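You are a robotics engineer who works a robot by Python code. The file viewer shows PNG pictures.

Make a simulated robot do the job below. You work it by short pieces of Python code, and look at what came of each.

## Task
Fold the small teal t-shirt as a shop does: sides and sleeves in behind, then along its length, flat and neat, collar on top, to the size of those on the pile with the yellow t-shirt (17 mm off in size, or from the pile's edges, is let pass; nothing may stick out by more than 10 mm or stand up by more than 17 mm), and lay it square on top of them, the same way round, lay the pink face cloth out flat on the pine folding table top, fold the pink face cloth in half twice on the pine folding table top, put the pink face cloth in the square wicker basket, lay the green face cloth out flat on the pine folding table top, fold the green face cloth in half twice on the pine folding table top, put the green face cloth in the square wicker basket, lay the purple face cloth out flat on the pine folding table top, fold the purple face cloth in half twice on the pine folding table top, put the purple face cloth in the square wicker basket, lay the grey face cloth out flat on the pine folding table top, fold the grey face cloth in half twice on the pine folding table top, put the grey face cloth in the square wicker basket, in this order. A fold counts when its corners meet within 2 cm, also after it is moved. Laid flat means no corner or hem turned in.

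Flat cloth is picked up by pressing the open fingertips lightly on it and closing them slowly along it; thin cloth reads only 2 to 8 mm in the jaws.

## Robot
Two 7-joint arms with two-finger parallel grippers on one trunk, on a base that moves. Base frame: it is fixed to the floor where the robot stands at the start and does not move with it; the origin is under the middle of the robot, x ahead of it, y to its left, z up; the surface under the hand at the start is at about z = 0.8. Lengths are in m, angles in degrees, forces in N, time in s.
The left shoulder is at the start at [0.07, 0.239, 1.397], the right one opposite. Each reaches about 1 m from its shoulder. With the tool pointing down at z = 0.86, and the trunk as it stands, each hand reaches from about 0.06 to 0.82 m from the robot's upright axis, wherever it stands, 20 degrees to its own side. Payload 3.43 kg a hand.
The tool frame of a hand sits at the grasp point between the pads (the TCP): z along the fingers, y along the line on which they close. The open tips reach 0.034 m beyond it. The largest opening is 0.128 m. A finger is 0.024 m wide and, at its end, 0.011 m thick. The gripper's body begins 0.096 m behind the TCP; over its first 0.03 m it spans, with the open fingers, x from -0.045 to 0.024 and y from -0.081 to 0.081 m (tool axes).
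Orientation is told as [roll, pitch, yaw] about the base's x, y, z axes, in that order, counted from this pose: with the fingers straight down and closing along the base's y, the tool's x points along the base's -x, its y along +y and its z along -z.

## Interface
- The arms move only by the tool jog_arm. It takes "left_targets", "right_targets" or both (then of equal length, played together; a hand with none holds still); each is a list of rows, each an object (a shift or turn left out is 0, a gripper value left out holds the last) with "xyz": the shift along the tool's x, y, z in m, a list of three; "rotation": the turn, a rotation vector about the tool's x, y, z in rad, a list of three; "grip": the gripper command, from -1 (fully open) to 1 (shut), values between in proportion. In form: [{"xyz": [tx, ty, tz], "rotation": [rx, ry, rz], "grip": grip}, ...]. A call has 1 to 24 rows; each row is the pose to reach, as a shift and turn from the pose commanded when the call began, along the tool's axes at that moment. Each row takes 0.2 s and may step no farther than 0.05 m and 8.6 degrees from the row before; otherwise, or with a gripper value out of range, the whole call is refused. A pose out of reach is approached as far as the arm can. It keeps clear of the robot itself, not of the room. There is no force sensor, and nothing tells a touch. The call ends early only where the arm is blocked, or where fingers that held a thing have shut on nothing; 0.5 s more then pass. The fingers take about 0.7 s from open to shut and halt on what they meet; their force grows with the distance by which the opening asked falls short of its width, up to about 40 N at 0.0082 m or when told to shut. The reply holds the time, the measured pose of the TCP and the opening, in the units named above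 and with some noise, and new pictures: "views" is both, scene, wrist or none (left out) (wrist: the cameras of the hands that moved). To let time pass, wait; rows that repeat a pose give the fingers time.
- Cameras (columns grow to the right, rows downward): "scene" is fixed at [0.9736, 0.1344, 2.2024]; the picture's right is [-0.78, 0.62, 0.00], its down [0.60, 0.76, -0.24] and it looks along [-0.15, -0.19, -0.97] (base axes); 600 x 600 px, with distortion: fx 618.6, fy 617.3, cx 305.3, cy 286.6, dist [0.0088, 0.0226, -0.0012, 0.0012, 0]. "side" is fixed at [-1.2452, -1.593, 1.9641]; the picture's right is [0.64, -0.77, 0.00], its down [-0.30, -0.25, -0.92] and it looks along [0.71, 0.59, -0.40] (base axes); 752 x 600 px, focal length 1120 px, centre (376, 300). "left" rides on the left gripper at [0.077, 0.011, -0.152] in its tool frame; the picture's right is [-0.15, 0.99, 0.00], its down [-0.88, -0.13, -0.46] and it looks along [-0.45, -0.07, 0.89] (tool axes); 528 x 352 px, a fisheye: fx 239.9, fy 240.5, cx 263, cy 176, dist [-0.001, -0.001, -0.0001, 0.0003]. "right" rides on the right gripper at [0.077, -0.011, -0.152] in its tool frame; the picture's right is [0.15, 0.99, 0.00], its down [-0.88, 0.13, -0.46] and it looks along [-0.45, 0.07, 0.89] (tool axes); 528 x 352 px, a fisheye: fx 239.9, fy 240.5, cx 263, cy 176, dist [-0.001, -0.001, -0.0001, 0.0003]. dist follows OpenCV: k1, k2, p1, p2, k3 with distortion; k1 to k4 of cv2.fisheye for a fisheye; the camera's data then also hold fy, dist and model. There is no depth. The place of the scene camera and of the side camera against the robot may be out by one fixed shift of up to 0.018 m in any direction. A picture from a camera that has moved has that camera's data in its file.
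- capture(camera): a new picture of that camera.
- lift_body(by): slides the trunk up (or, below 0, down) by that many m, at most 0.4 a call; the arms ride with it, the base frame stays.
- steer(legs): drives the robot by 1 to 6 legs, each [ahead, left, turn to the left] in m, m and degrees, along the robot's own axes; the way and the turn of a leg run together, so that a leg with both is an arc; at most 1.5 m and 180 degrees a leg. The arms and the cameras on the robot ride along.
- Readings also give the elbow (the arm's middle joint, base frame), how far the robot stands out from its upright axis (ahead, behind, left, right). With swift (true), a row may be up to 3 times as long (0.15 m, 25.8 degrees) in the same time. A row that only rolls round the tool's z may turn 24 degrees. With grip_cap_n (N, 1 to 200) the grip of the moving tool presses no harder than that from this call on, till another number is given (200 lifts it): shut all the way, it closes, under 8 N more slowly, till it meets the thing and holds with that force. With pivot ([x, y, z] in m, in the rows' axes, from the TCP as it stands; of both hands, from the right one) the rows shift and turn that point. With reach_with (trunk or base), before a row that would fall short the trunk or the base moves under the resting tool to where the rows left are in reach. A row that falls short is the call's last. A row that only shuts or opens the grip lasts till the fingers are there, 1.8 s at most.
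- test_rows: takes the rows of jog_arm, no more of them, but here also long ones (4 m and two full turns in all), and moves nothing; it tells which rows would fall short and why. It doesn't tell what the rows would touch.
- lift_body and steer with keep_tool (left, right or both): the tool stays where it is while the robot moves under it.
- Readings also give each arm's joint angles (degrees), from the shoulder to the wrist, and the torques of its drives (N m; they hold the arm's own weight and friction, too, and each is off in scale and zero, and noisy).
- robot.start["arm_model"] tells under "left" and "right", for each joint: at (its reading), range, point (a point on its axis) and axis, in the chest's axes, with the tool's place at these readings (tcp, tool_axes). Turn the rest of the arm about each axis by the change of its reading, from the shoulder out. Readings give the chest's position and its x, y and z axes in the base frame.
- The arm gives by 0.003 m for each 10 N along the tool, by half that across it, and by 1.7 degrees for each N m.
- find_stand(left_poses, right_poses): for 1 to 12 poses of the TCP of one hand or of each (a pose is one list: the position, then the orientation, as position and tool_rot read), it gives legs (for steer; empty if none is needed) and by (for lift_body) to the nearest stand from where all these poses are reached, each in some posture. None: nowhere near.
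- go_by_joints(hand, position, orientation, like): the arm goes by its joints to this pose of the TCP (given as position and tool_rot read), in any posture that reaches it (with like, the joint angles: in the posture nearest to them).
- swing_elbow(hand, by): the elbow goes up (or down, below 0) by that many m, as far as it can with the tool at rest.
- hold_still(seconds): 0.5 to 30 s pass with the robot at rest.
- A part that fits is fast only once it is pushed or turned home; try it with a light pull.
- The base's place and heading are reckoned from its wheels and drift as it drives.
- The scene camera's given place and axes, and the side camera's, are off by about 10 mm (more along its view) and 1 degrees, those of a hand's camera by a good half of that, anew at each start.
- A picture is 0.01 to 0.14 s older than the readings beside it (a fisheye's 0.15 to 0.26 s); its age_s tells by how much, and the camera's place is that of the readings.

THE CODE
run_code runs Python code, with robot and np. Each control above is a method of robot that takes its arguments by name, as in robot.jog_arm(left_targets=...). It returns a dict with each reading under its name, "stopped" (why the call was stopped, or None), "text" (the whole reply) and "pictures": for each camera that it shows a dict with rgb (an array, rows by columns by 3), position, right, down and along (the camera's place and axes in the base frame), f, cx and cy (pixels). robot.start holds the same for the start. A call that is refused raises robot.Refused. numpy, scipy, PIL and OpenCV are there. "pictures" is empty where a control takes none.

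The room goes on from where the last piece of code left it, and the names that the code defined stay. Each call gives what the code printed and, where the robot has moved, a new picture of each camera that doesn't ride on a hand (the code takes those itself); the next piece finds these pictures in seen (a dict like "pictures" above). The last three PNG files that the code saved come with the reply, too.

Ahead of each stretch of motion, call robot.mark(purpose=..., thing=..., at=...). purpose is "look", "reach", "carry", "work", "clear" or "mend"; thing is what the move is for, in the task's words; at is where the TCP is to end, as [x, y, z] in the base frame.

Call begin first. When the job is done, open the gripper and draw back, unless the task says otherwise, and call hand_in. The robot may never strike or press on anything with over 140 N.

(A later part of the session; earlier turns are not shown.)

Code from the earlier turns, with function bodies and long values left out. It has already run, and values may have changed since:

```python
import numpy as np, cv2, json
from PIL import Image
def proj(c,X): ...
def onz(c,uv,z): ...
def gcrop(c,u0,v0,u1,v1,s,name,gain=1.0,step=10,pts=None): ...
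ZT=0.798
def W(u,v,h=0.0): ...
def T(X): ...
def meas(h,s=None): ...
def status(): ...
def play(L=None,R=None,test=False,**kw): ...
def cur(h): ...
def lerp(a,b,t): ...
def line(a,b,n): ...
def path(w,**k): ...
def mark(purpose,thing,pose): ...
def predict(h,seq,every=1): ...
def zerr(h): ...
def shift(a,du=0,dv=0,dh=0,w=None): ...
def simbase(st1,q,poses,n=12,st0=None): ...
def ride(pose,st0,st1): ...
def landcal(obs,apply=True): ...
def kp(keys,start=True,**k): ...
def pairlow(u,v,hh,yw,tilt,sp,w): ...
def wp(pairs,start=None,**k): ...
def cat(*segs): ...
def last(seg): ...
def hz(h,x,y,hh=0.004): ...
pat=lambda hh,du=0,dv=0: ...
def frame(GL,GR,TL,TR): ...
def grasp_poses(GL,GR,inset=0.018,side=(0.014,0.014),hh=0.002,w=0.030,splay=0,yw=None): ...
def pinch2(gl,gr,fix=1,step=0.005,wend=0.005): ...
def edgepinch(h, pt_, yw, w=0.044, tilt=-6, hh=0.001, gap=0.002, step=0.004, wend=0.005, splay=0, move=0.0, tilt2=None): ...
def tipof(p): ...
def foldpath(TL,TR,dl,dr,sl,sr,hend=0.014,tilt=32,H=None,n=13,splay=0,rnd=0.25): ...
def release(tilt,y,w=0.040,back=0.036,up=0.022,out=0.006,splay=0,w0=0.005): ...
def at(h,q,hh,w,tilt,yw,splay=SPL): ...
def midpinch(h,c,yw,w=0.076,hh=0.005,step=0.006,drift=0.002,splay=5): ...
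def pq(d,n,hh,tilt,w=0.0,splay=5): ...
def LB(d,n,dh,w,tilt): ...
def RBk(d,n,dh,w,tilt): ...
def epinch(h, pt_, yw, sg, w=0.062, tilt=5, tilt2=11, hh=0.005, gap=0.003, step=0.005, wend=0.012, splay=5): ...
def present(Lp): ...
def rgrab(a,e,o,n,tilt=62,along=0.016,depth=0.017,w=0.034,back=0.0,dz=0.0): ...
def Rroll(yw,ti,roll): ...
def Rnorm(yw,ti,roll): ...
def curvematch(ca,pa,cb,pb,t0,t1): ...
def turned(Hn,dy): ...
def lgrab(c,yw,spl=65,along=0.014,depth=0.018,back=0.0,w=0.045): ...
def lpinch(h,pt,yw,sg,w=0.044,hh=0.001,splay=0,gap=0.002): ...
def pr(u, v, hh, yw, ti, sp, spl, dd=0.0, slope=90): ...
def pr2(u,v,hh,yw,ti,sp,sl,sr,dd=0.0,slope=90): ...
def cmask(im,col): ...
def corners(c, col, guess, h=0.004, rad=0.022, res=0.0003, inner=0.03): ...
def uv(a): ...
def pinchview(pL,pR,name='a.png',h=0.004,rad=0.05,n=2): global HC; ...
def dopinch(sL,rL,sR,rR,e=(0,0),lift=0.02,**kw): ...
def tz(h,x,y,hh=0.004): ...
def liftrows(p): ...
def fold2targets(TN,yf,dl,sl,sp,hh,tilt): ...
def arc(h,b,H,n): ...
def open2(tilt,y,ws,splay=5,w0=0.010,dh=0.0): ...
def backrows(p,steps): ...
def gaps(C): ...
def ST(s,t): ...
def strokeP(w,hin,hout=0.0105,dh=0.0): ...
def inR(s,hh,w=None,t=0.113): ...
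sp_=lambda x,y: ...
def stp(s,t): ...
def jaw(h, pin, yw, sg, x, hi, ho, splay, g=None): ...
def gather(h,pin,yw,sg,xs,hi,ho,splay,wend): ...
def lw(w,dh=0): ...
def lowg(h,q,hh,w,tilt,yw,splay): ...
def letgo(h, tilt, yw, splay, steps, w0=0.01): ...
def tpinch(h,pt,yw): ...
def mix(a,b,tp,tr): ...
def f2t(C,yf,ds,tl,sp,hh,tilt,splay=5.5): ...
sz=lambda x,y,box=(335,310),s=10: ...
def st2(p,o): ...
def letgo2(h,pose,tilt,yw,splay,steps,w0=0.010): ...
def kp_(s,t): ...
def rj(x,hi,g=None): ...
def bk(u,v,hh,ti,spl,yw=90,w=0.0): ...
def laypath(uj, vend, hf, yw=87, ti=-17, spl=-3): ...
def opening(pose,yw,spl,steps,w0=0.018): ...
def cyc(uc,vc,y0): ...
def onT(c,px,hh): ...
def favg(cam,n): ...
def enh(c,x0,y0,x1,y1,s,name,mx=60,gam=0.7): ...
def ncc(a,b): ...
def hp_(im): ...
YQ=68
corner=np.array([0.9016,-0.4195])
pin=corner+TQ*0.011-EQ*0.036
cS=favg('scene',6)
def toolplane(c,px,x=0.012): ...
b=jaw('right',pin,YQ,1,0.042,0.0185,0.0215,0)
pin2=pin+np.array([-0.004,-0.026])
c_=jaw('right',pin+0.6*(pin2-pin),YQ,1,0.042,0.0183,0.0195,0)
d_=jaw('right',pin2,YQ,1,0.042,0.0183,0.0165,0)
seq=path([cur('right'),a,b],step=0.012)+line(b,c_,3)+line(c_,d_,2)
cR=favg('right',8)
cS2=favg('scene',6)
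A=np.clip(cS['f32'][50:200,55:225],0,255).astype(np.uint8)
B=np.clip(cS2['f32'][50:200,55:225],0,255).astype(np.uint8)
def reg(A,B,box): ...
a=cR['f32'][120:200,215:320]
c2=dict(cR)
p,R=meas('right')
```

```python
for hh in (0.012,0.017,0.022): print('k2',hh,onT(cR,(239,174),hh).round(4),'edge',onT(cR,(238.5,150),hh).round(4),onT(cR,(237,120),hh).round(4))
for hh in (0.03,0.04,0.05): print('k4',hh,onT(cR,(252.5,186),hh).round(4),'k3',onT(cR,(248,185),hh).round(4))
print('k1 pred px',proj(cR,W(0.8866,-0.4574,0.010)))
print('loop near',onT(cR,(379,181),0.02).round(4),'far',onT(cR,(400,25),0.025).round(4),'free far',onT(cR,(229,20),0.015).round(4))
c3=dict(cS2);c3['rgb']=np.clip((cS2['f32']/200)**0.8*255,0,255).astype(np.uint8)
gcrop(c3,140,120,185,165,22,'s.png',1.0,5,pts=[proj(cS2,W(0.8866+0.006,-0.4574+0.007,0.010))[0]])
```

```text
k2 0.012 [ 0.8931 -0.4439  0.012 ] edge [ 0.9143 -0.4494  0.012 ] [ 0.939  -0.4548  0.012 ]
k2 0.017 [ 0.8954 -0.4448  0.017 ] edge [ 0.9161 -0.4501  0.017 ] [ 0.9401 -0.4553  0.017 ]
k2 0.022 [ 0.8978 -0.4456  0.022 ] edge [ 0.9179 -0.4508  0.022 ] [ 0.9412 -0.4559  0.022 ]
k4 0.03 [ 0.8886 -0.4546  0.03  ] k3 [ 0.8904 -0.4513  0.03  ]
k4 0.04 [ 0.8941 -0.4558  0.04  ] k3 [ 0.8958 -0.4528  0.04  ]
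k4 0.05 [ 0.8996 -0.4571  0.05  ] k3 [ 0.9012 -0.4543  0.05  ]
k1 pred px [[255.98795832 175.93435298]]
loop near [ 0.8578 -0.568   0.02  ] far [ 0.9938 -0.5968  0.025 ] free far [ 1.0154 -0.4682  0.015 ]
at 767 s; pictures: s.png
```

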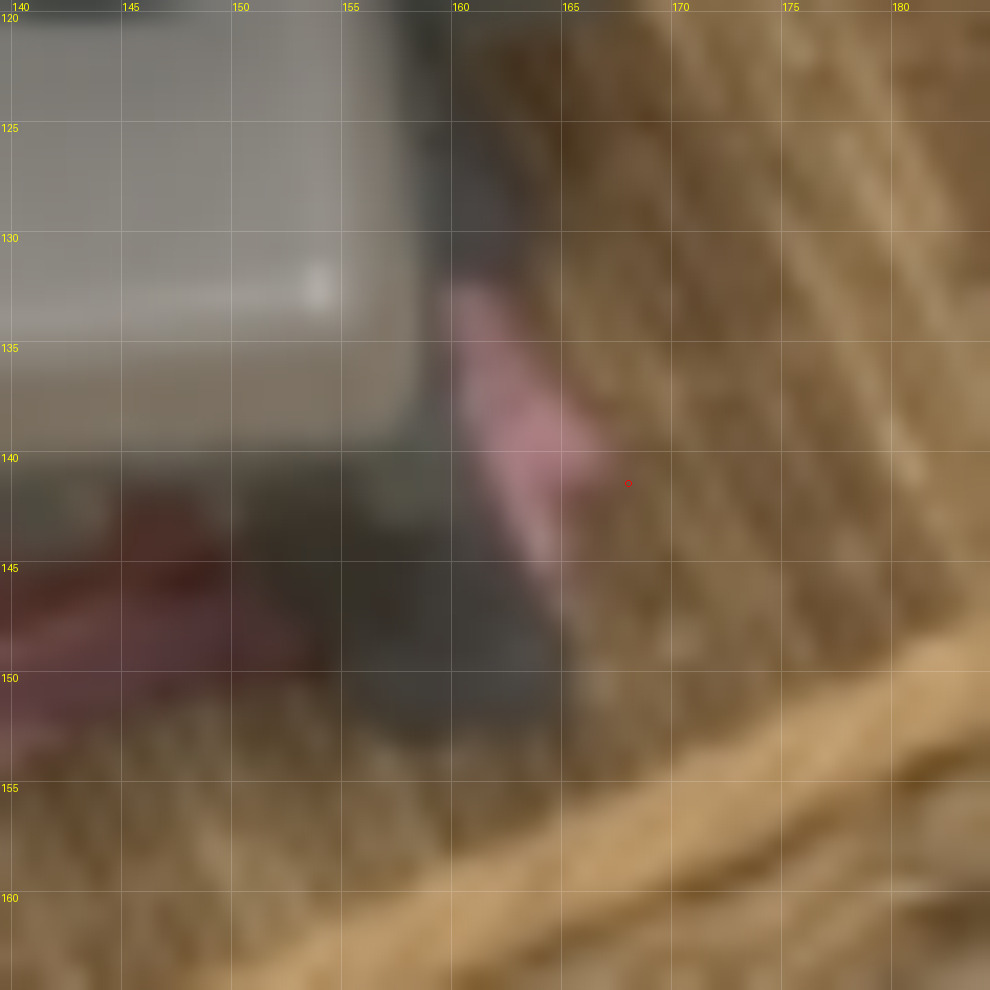

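```python
print('k1 scene',onT(cS2,(166.7,140.2),0.01)-[0.006,0.007,0])
pin3=np.array([0.8958,-0.4814])
s0,rows=gather('right',pin3,YQ,1,[0.042,0.037,0.032,0.027,0.022,0.018],0.0210,[0.0105,0.0108,0.0114,0.0124,0.0137,0.0149],0,0.012)
seq=line(cur('right'),s0,3)+rows
predict('right',seq)
mark('mend','pink face cloth',seq[-1])
r=play(None,seq,grip_cap_n=9)
status();print('zerr',zerr('right'))
cR=favg('right',8)
def gam(c,mx=220,g=0.65):
    c2=dict(c);c2['rgb']=np.clip((c['f32']/mx)**g*255,0,255).astype(np.uint8);return c2
Image.fromarray(gam(cR)['rgb']).resize((1056,704),Image.BICUBIC).save('r.png')
gcrop(gam(cR),215,110,320,200,10,'e.png',1.0,5)
```

```text
k1 scene [ 0.8881097  -0.46204698  0.01      ]
right elbow v range -0.49 -0.45 h min 0.51 end [ 0.7  -0.45  0.51] q [73, 57, -122, 63, 89, -60, -126] res 0.0002
left tcp [0.4931 0.0402 0.1336] err [-0.1  0.4  0.3] ori [-30.6   0.3  -7.3] w 0.0473 elbow [0.5  0.37 0.33] q [52, 7, -102, 128, 42, -102, 70]
right tcp [ 0.9028 -0.465   0.0528] err [0.5 0.5 1.8] ori [156.7 -18.3   7.7] w 0.0154 elbow [ 0.7  -0.46  0.51] q [74, 58, -124, 65, 88, -59, -125]
t 769.3 stopped None chest z 1.3963
zerr 0.0018452356240019618
at 769 s; pictures: scene, side, r.png, e.png
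```

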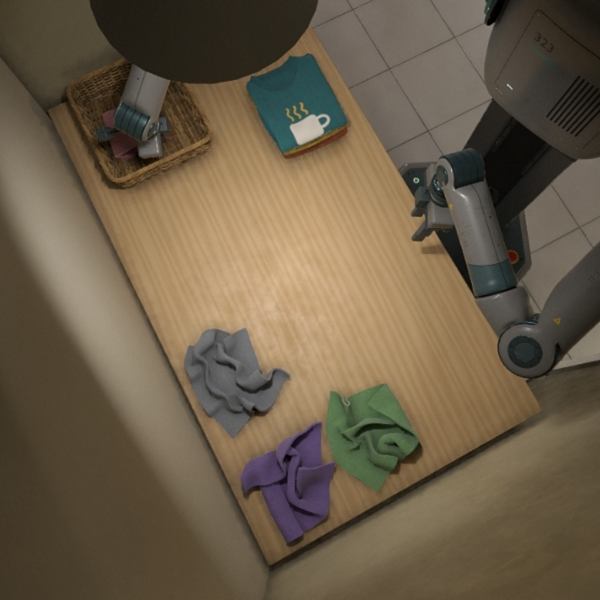

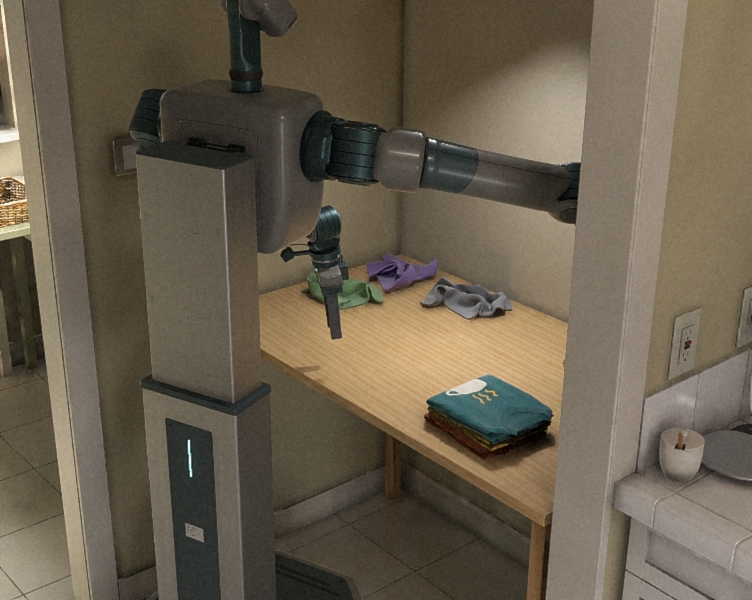

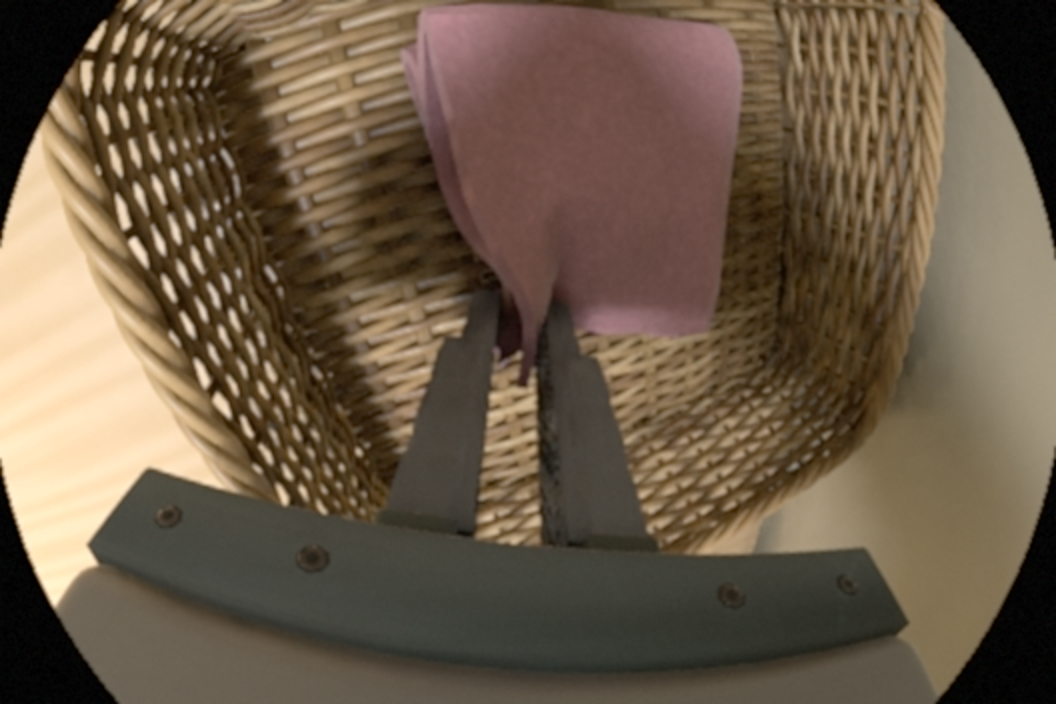

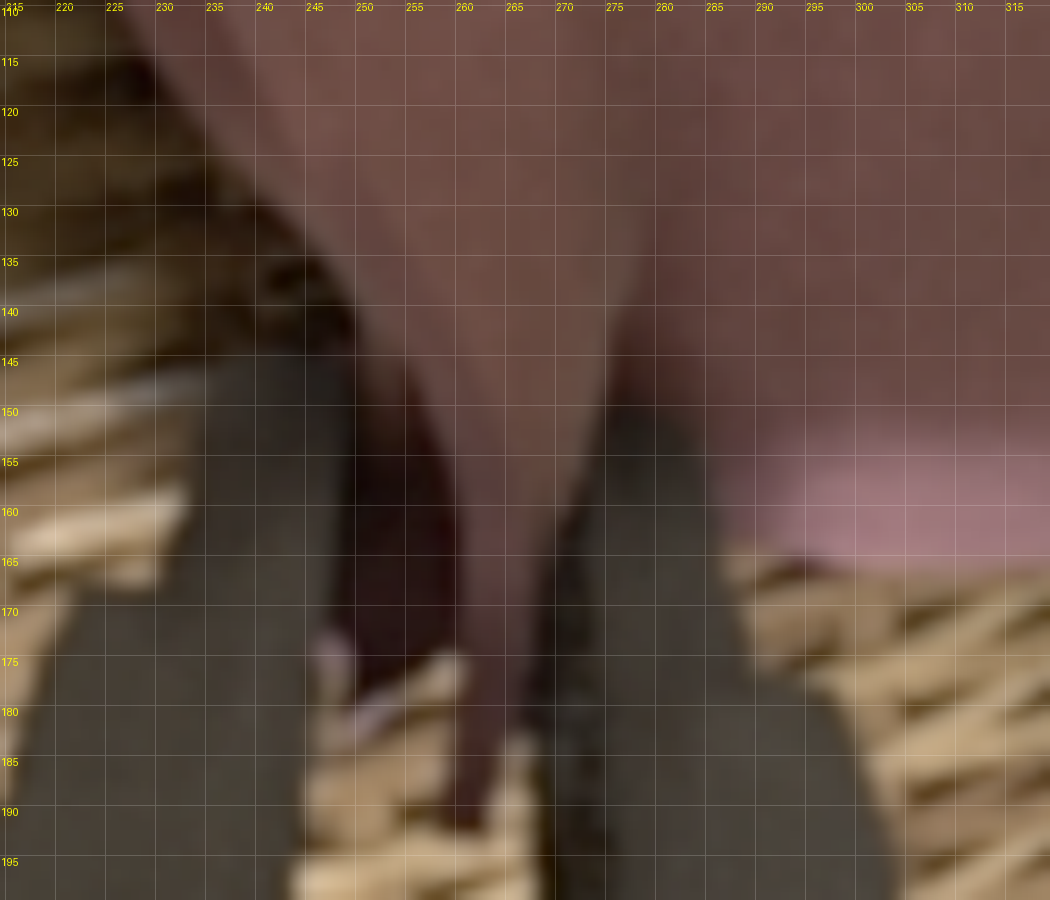

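```python
for px in [(249.5,183),(247,174)]: print(px,[onT(cR,px,hh).round(4).tolist() for hh in (0.01,0.02,0.03)])
P0=cur('right')
e=-uv(76)
up=shift(P0,e[0]*0.006,e[1]*0.006,0.032)
mark('mend','pink face cloth',up)
r=play(None,[shift(P0,dh=0.004),lerp(P0,up,0.5),lerp(P0,up,0.85),up])
status();print('zerr',zerr('right'))
cR=favg('right',8)
Image.fromarray(gam(cR)['rgb']).resize((1056,704),Image.BICUBIC).save('r.png')
gcrop(gam(cR),215,110,320,200,10,'e.png',1.0,5)
cS3=favg('scene',6);gcrop(gam(cS3,200,0.8),95,100,185,175,12,'s.png',1.0,5)
```

```text
(249.5, 183) [[0.8742, -0.468, 0.01], [0.8812, -0.4666, 0.02], [0.8882, -0.4652, 0.03]]
(247, 174) [[0.8839, -0.4682, 0.01], [0.8904, -0.4667, 0.02], [0.8968, -0.4653, 0.03]]
left tcp [0.4934 0.0402 0.1335] err [0.2 0.3 0.2] ori [-30.5   0.3  -7.3] w 0.0473 elbow [0.5  0.37 0.33] q [52, 7, -102, 128, 42, -102, 70]
right tcp [ 0.9009 -0.4708  0.0829] err [ 0.2  0.5 -0.1] ori [157.  -18.3   7.8] w 0.0125 elbow [ 0.69 -0.47  0.53] q [78, 61, -123, 70, 86, -63, -124]
t 770.7 stopped None chest z 1.3962
zerr -5.476437599805095e-05
at 771 s; pictures: scene, side, r.png, e.png, s.png
```

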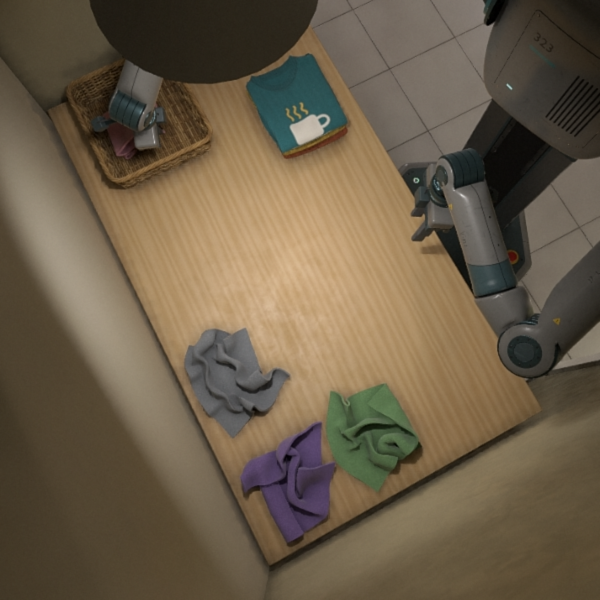

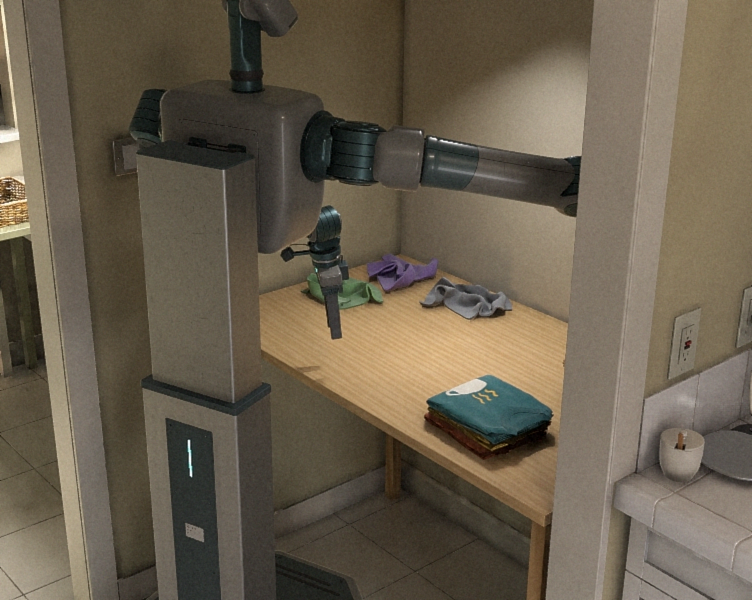

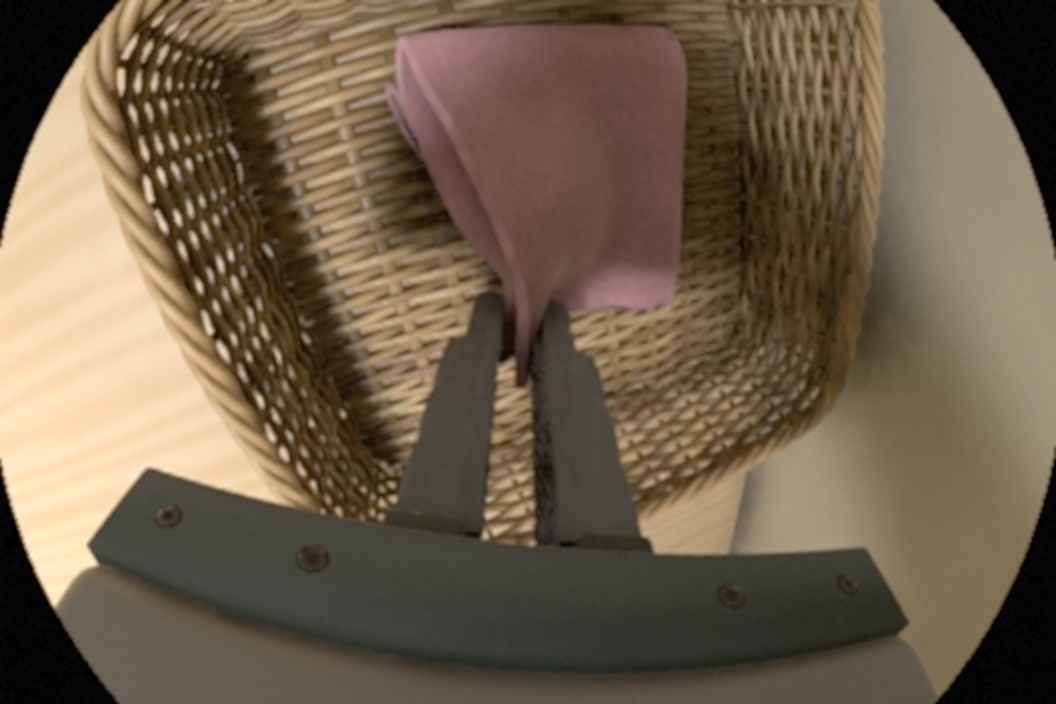

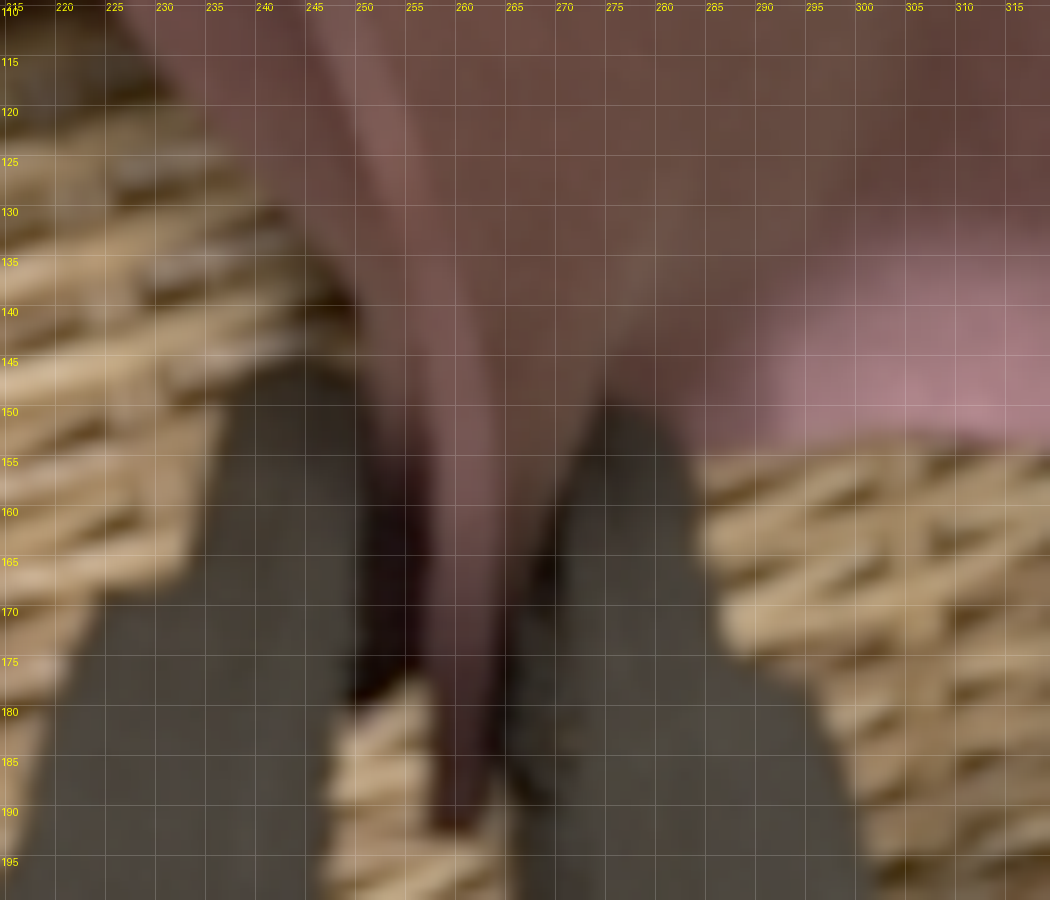

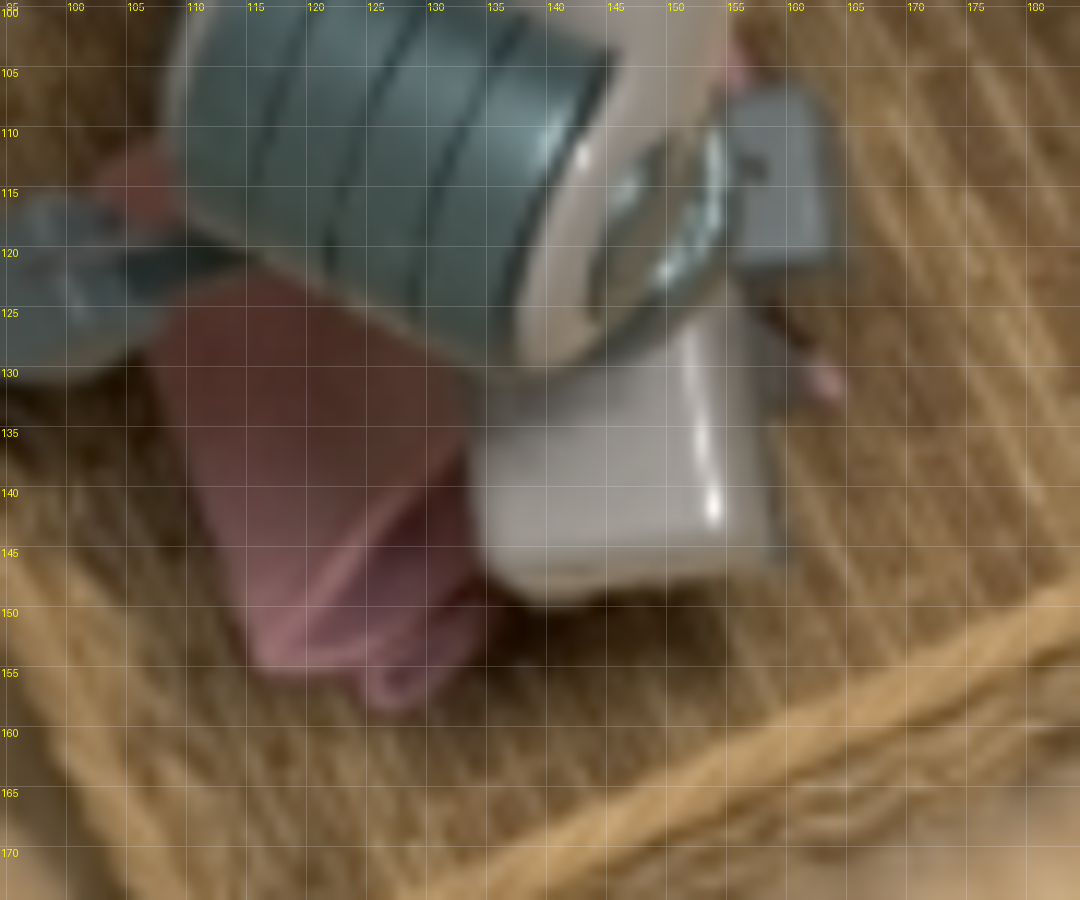

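```python
far=onT(cR,(193,45),0.012);print(far)
pts=[proj(cR,W(*(np.array([0.887,-0.461,0.01])*(1-t)+far*t)))[0] for t in np.linspace(0,1,8)]
gcrop(gam(cR,200,0.55),180,10,350,200,6,'e.png',1.0,10,pts=pts)
print('loop near',onT(cR,(336,152),0.02).round(4),'far',onT(cR,(340,17),0.025).round(4))
print('scene corner',[ (onT(cS3,(164.3,132.5),hh)-[0.006,0.007,0]).round(4).tolist() for hh in (0.01,0.04,0.06,0.07)])
p,R=meas('right');print('inner',T(p+R@np.array([0,0.006,0.034])).round(4),'outer',T(p+R@np.array([0,-0.006,0.034])).round(4))
for px in [(259,192.5),(249,180)]:
    X0=onz(cR,px,ZT)[0];X1=onz(cR,px,ZT+0.1)[0];a=R.T@(X0-p);b=R.T@(X1-p)
    print(px,[(a+(b-a)*((x-a[0])/(b[0]-a[0]))).round(4).tolist() for x in (-0.03,-0.02,-0.012,0)])
```

```text
[ 0.99460535 -0.46367574  0.012     ]
loop near [ 0.8555 -0.5778  0.02  ] far [ 0.9959 -0.5942  0.025 ]
scene corner [[0.8845, -0.4833, 0.01], [0.8855, -0.4665, 0.04], [0.8861, -0.4554, 0.06], [0.8864, -0.4498, 0.07]]
inner [ 0.8945 -0.4867  0.0529] outer [ 0.8987 -0.4762  0.0489]
(259, 192.5) [[-0.03, 0.0074, 0.0384], [-0.02, 0.006, 0.0217], [-0.012, 0.005, 0.0083], [0.0, 0.0034, -0.0118]]
(249, 180) [[-0.03, -0.0024, 0.0586], [-0.02, -0.0028, 0.04], [-0.012, -0.0031, 0.0251], [0.0, -0.0036, 0.0027]]
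at 771 s; pictures: e.png
```

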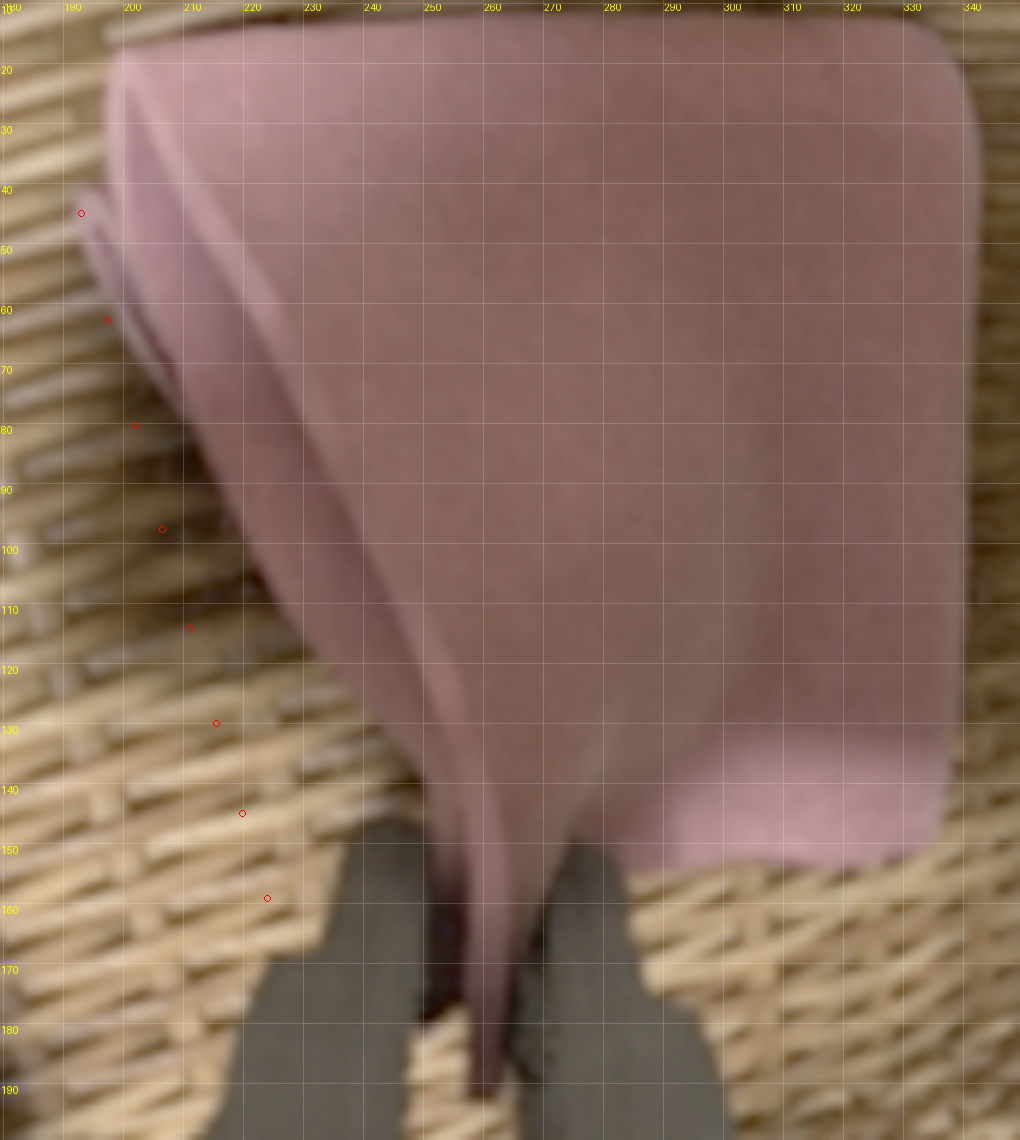

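```python
P1=cur('right')
mark('mend','pink face cloth',P1)
r=play(None,[shift(P1,w=0.0165)]*2)
status()
cR=favg('right',8)
gcrop(gam(cR,200,0.55),180,10,350,200,6,'e.png',1.0,10)
```

```text
left tcp [0.4933 0.0402 0.1335] err [0.1 0.3 0.2] ori [-30.6   0.3  -7.3] w 0.0473 elbow [0.5  0.37 0.33] q [52, 7, -102, 128, 42, -102, 70]
right tcp [ 0.9012 -0.4708  0.0833] err [0.5 0.5 0.3] ori [157.  -18.4   7.4] w 0.0168 elbow [ 0.69 -0.47  0.53] q [78, 61, -123, 70, 86, -62, -124]
t 771.5 stopped None chest z 1.3962
at 772 s; pictures: scene, side, e.png
```

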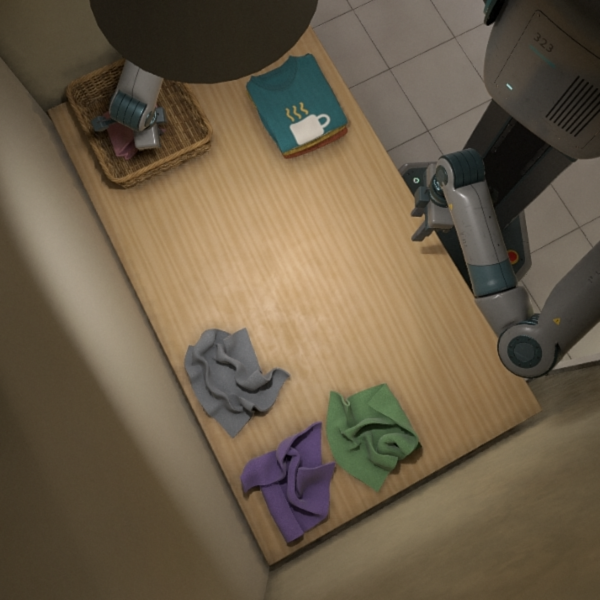

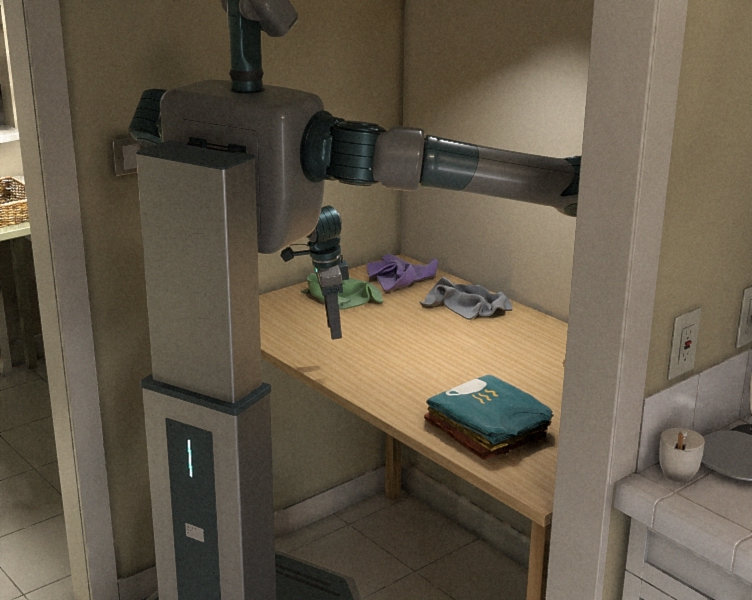

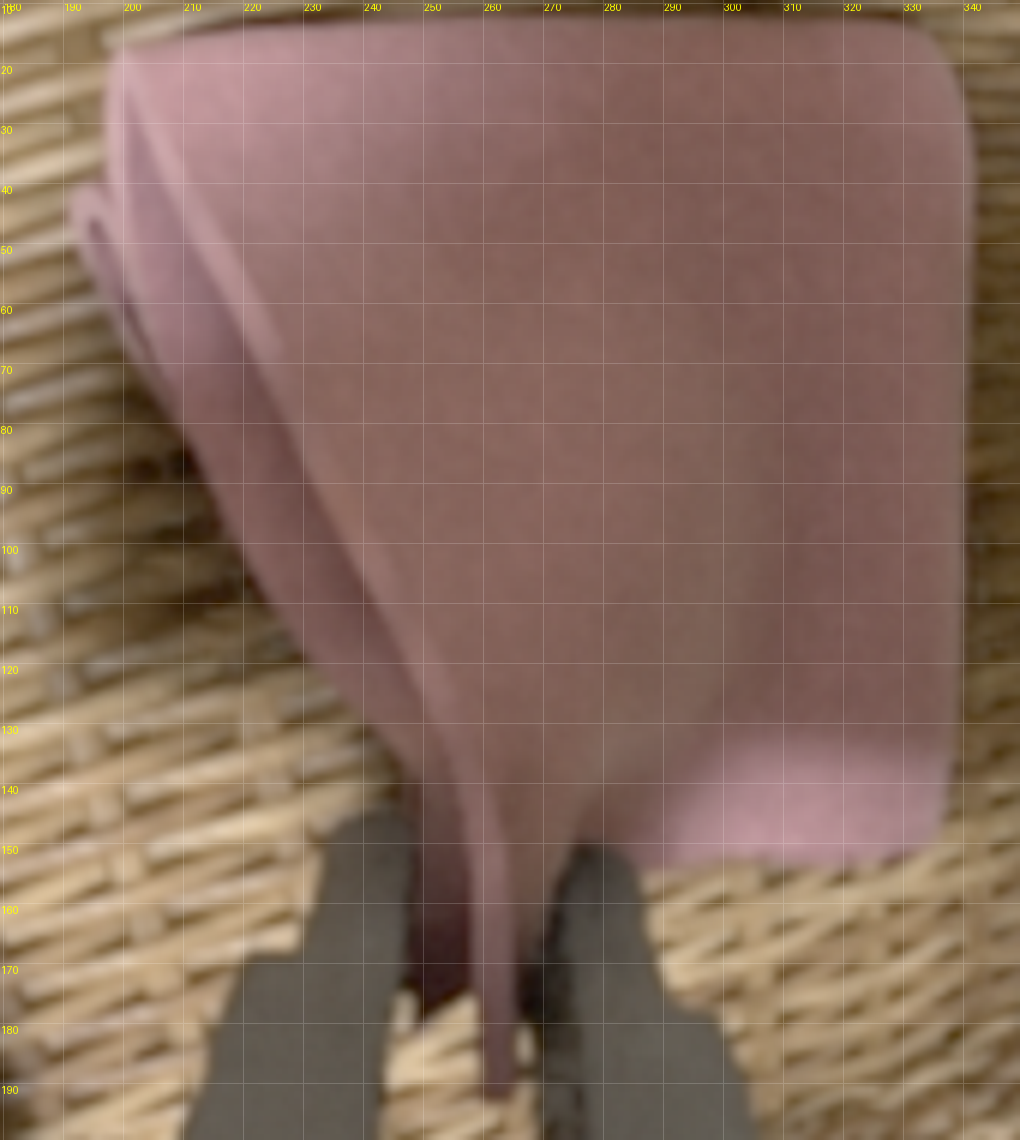

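```python
r=play(None,[shift(P1,w=0.0200)]*2)
status()
cR=favg('right',8)
gcrop(gam(cR,200,0.55),180,10,350,200,6,'e.png',1.0,10)
gcrop(gam(cR,120,0.5),225,125,295,200,14,'z.png',1.0,5)
```

```text
left tcp [0.4933 0.0402 0.1335] err [0.1 0.3 0.2] ori [-30.6   0.3  -7.3] w 0.0473 elbow [0.5  0.37 0.33] q [52, 7, -102, 128, 42, -102, 70]
right tcp [ 0.901  -0.4705  0.0827] err [ 0.2  0.8 -0.3] ori [157.  -18.4   7.5] w 0.02 elbow [ 0.69 -0.47  0.53] q [78, 61, -123, 70, 86, -62, -124]
t 772.1 stopped None chest z 1.3962
at 772 s; pictures: scene, side, e.png, z.png
```

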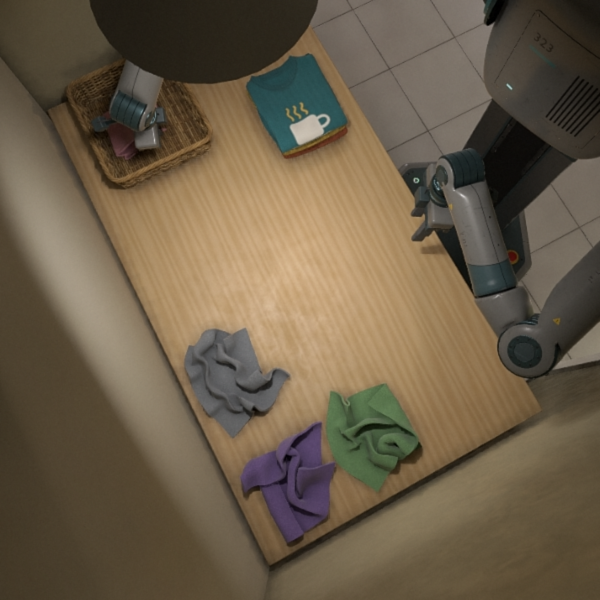

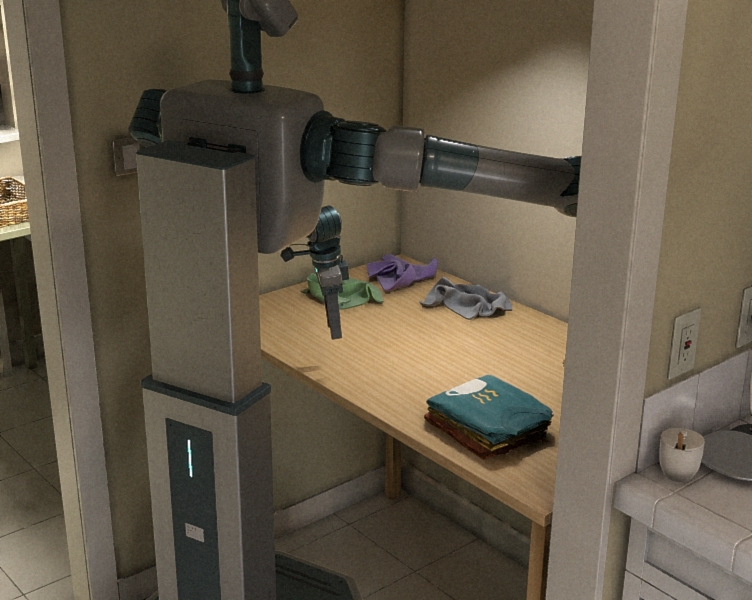

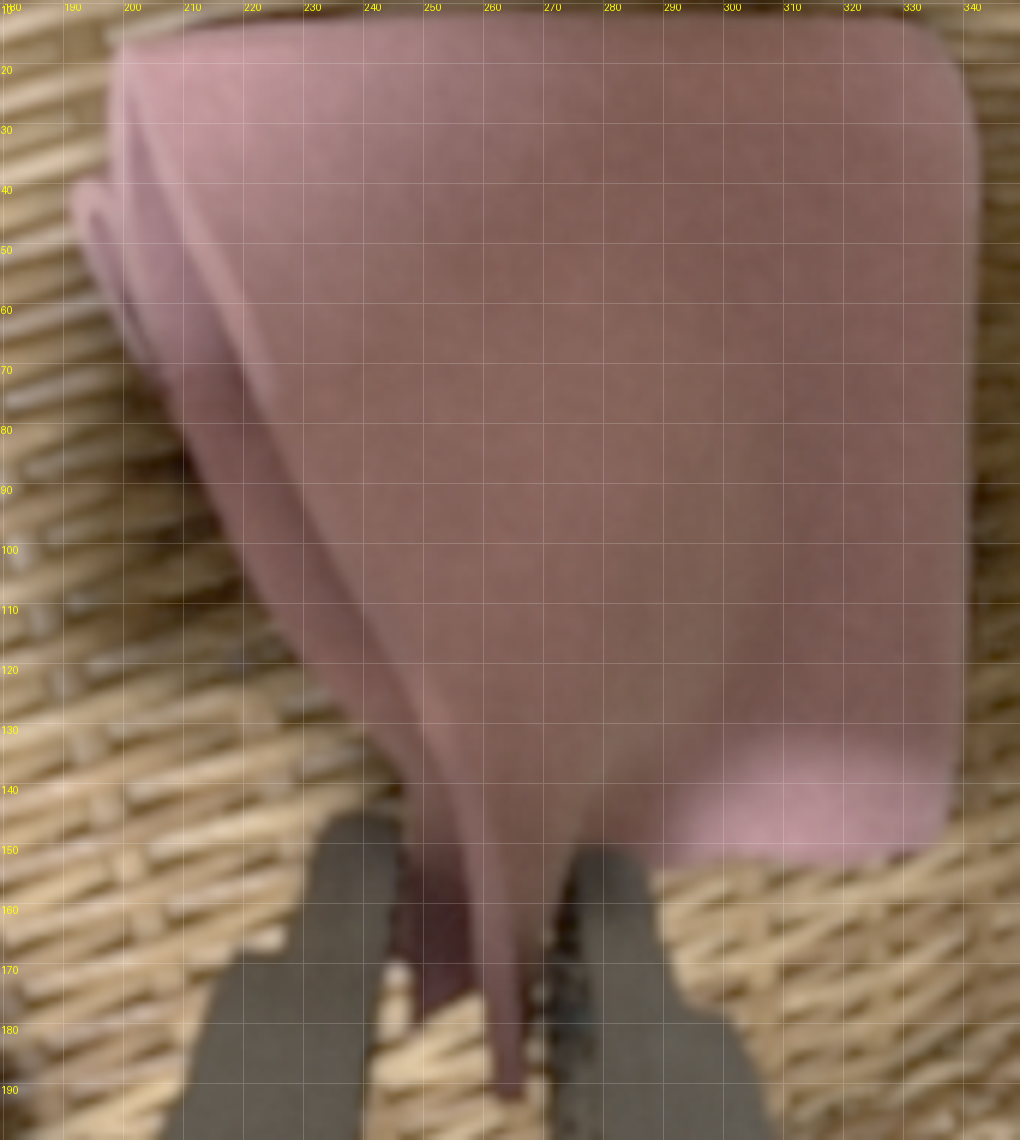

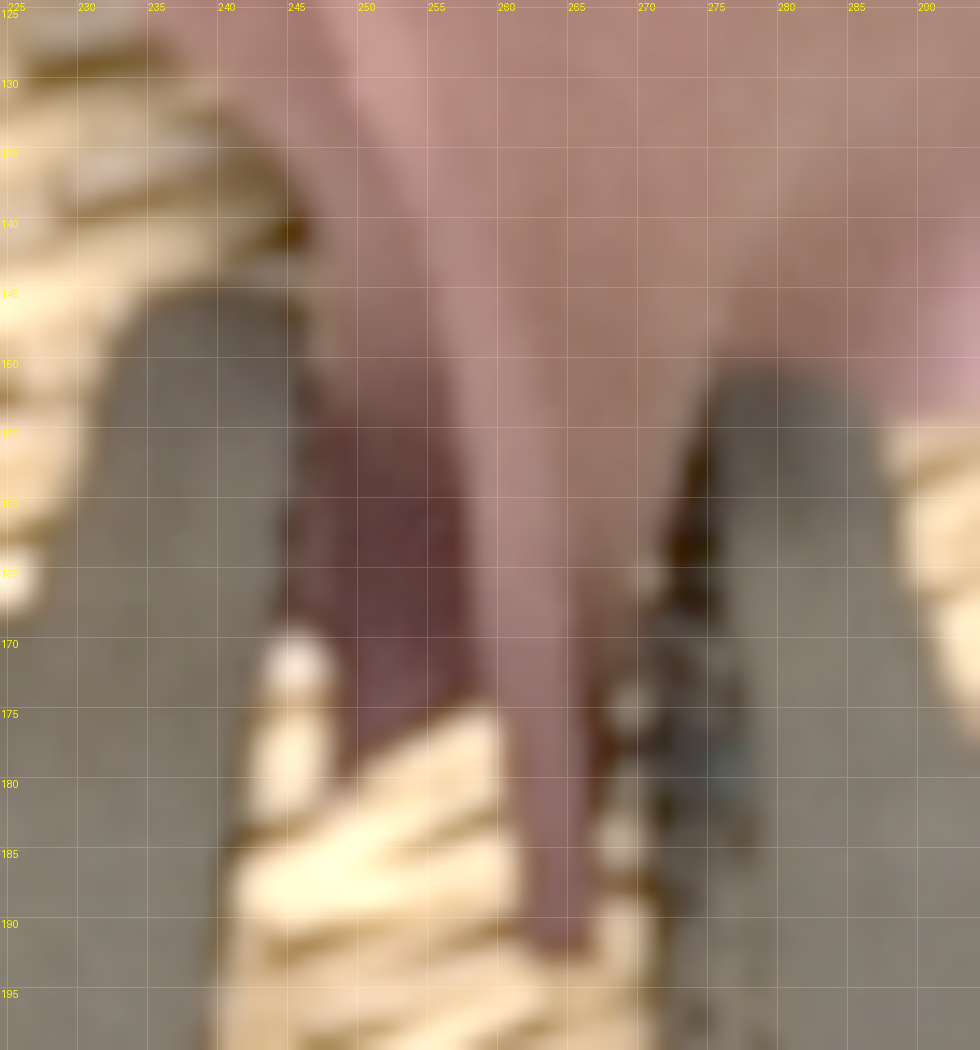

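```python
cS4=favg('scene',10);gcrop(gam(cS4,200,0.8),145,110,180,150,24,'s.png',1.0,5)
for hh in (0.01,0.02,0.03,0.04,0.05,0.06):
    X=onT(cS4,(164.3,132.5),hh)-[0.006,0.007,0];print(hh,X.round(4),proj(cR,W(*X))[0].round(1))
for px in [(245,170),(248,181.5),(264,192.5)]:
    print(px,[(onT(cR,px,hh).round(4).tolist(),proj(cS4,W(*(onT(cR,px,hh)+[0.006,0.007,0])))[0].round(1).tolist()) for hh in (0.02,0.035,0.05,0.065,0.08)])
```

```text
0.01 [ 0.8845 -0.4833  0.01  ] [247.1 154. ]
0.02 [ 0.8848 -0.4777  0.02  ] [244.4 160.1]
0.03 [ 0.8852 -0.4721  0.03  ] [241.5 166.7]
0.04 [ 0.8855 -0.4665  0.04  ] [238.4 173.9]
0.05 [ 0.8858 -0.461   0.05  ] [235.  181.8]
0.06 [ 0.8861 -0.4554  0.06  ] [231.3 190.5]
(245, 170) [([0.8746, -0.4757, 0.02], [168.5, 131.4]), ([0.8838, -0.4736, 0.035], [164.1, 130.8]), ([0.8929, -0.4715, 0.05], [159.7, 130.2]), ([0.902, -0.4694, 0.065], [155.2, 129.6]), ([0.9112, -0.4673, 0.08], [150.5, 128.9])]
(248, 181.5) [([0.8611, -0.4753, 0.02], [173.5, 129.1]), ([0.8713, -0.4733, 0.035], [168.9, 128.7]), ([0.8815, -0.4712, 0.05], [164.1, 128.2]), ([0.8917, -0.4691, 0.065], [159.2, 127.8]), ([0.9019, -0.4671, 0.08], [154.2, 127.3])]
(264, 192.5) [([0.8413, -0.488, 0.02], [178.7, 121.5]), ([0.853, -0.485, 0.035], [173.6, 121.5]), ([0.8648, -0.4819, 0.05], [168.5, 121.6]), ([0.8765, -0.4789, 0.065], [163.3, 121.7]), ([0.8883, -0.4758, 0.08], [157.9, 121.8])]
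at 772 s; pictures: s.png
```

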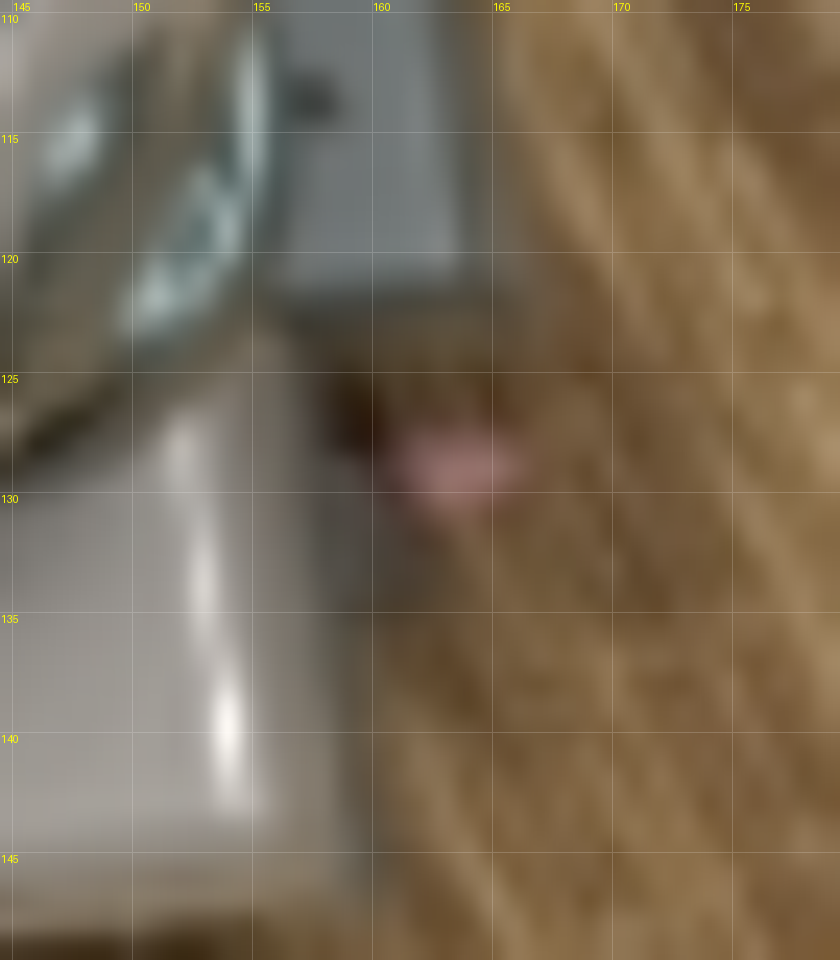

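```python
def ease_outer(P,w0,w1):
    # open so that the inner finger stays
    return (P[0]-P[1][:,1]*(w1-w0)/2,P[1],w1)
P2=ease_outer(P1,0.020,0.0245)
r=play(None,[P2]*2)
status()
cR=favg('right',8)
gcrop(gam(cR,200,0.55),180,10,350,200,6,'e.png',1.0,10)
gcrop(gam(cR,120,0.5),225,125,295,200,14,'z.png',1.0,5)
```

```text
left tcp [0.4934 0.0402 0.1334] err [0.2 0.3 0.1] ori [-30.6   0.3  -7.3] w 0.0473 elbow [0.5  0.37 0.33] q [52, 7, -102, 128, 42, -102, 70]
right tcp [ 0.902  -0.4683  0.0823] err [0.4 1.1 0.1] ori [157.  -18.3   7.6] w 0.0249 elbow [ 0.69 -0.47  0.53] q [78, 61, -123, 70, 86, -62, -124]
t 772.9 stopped None chest z 1.3962
at 773 s; pictures: scene, side, e.png, z.png
```

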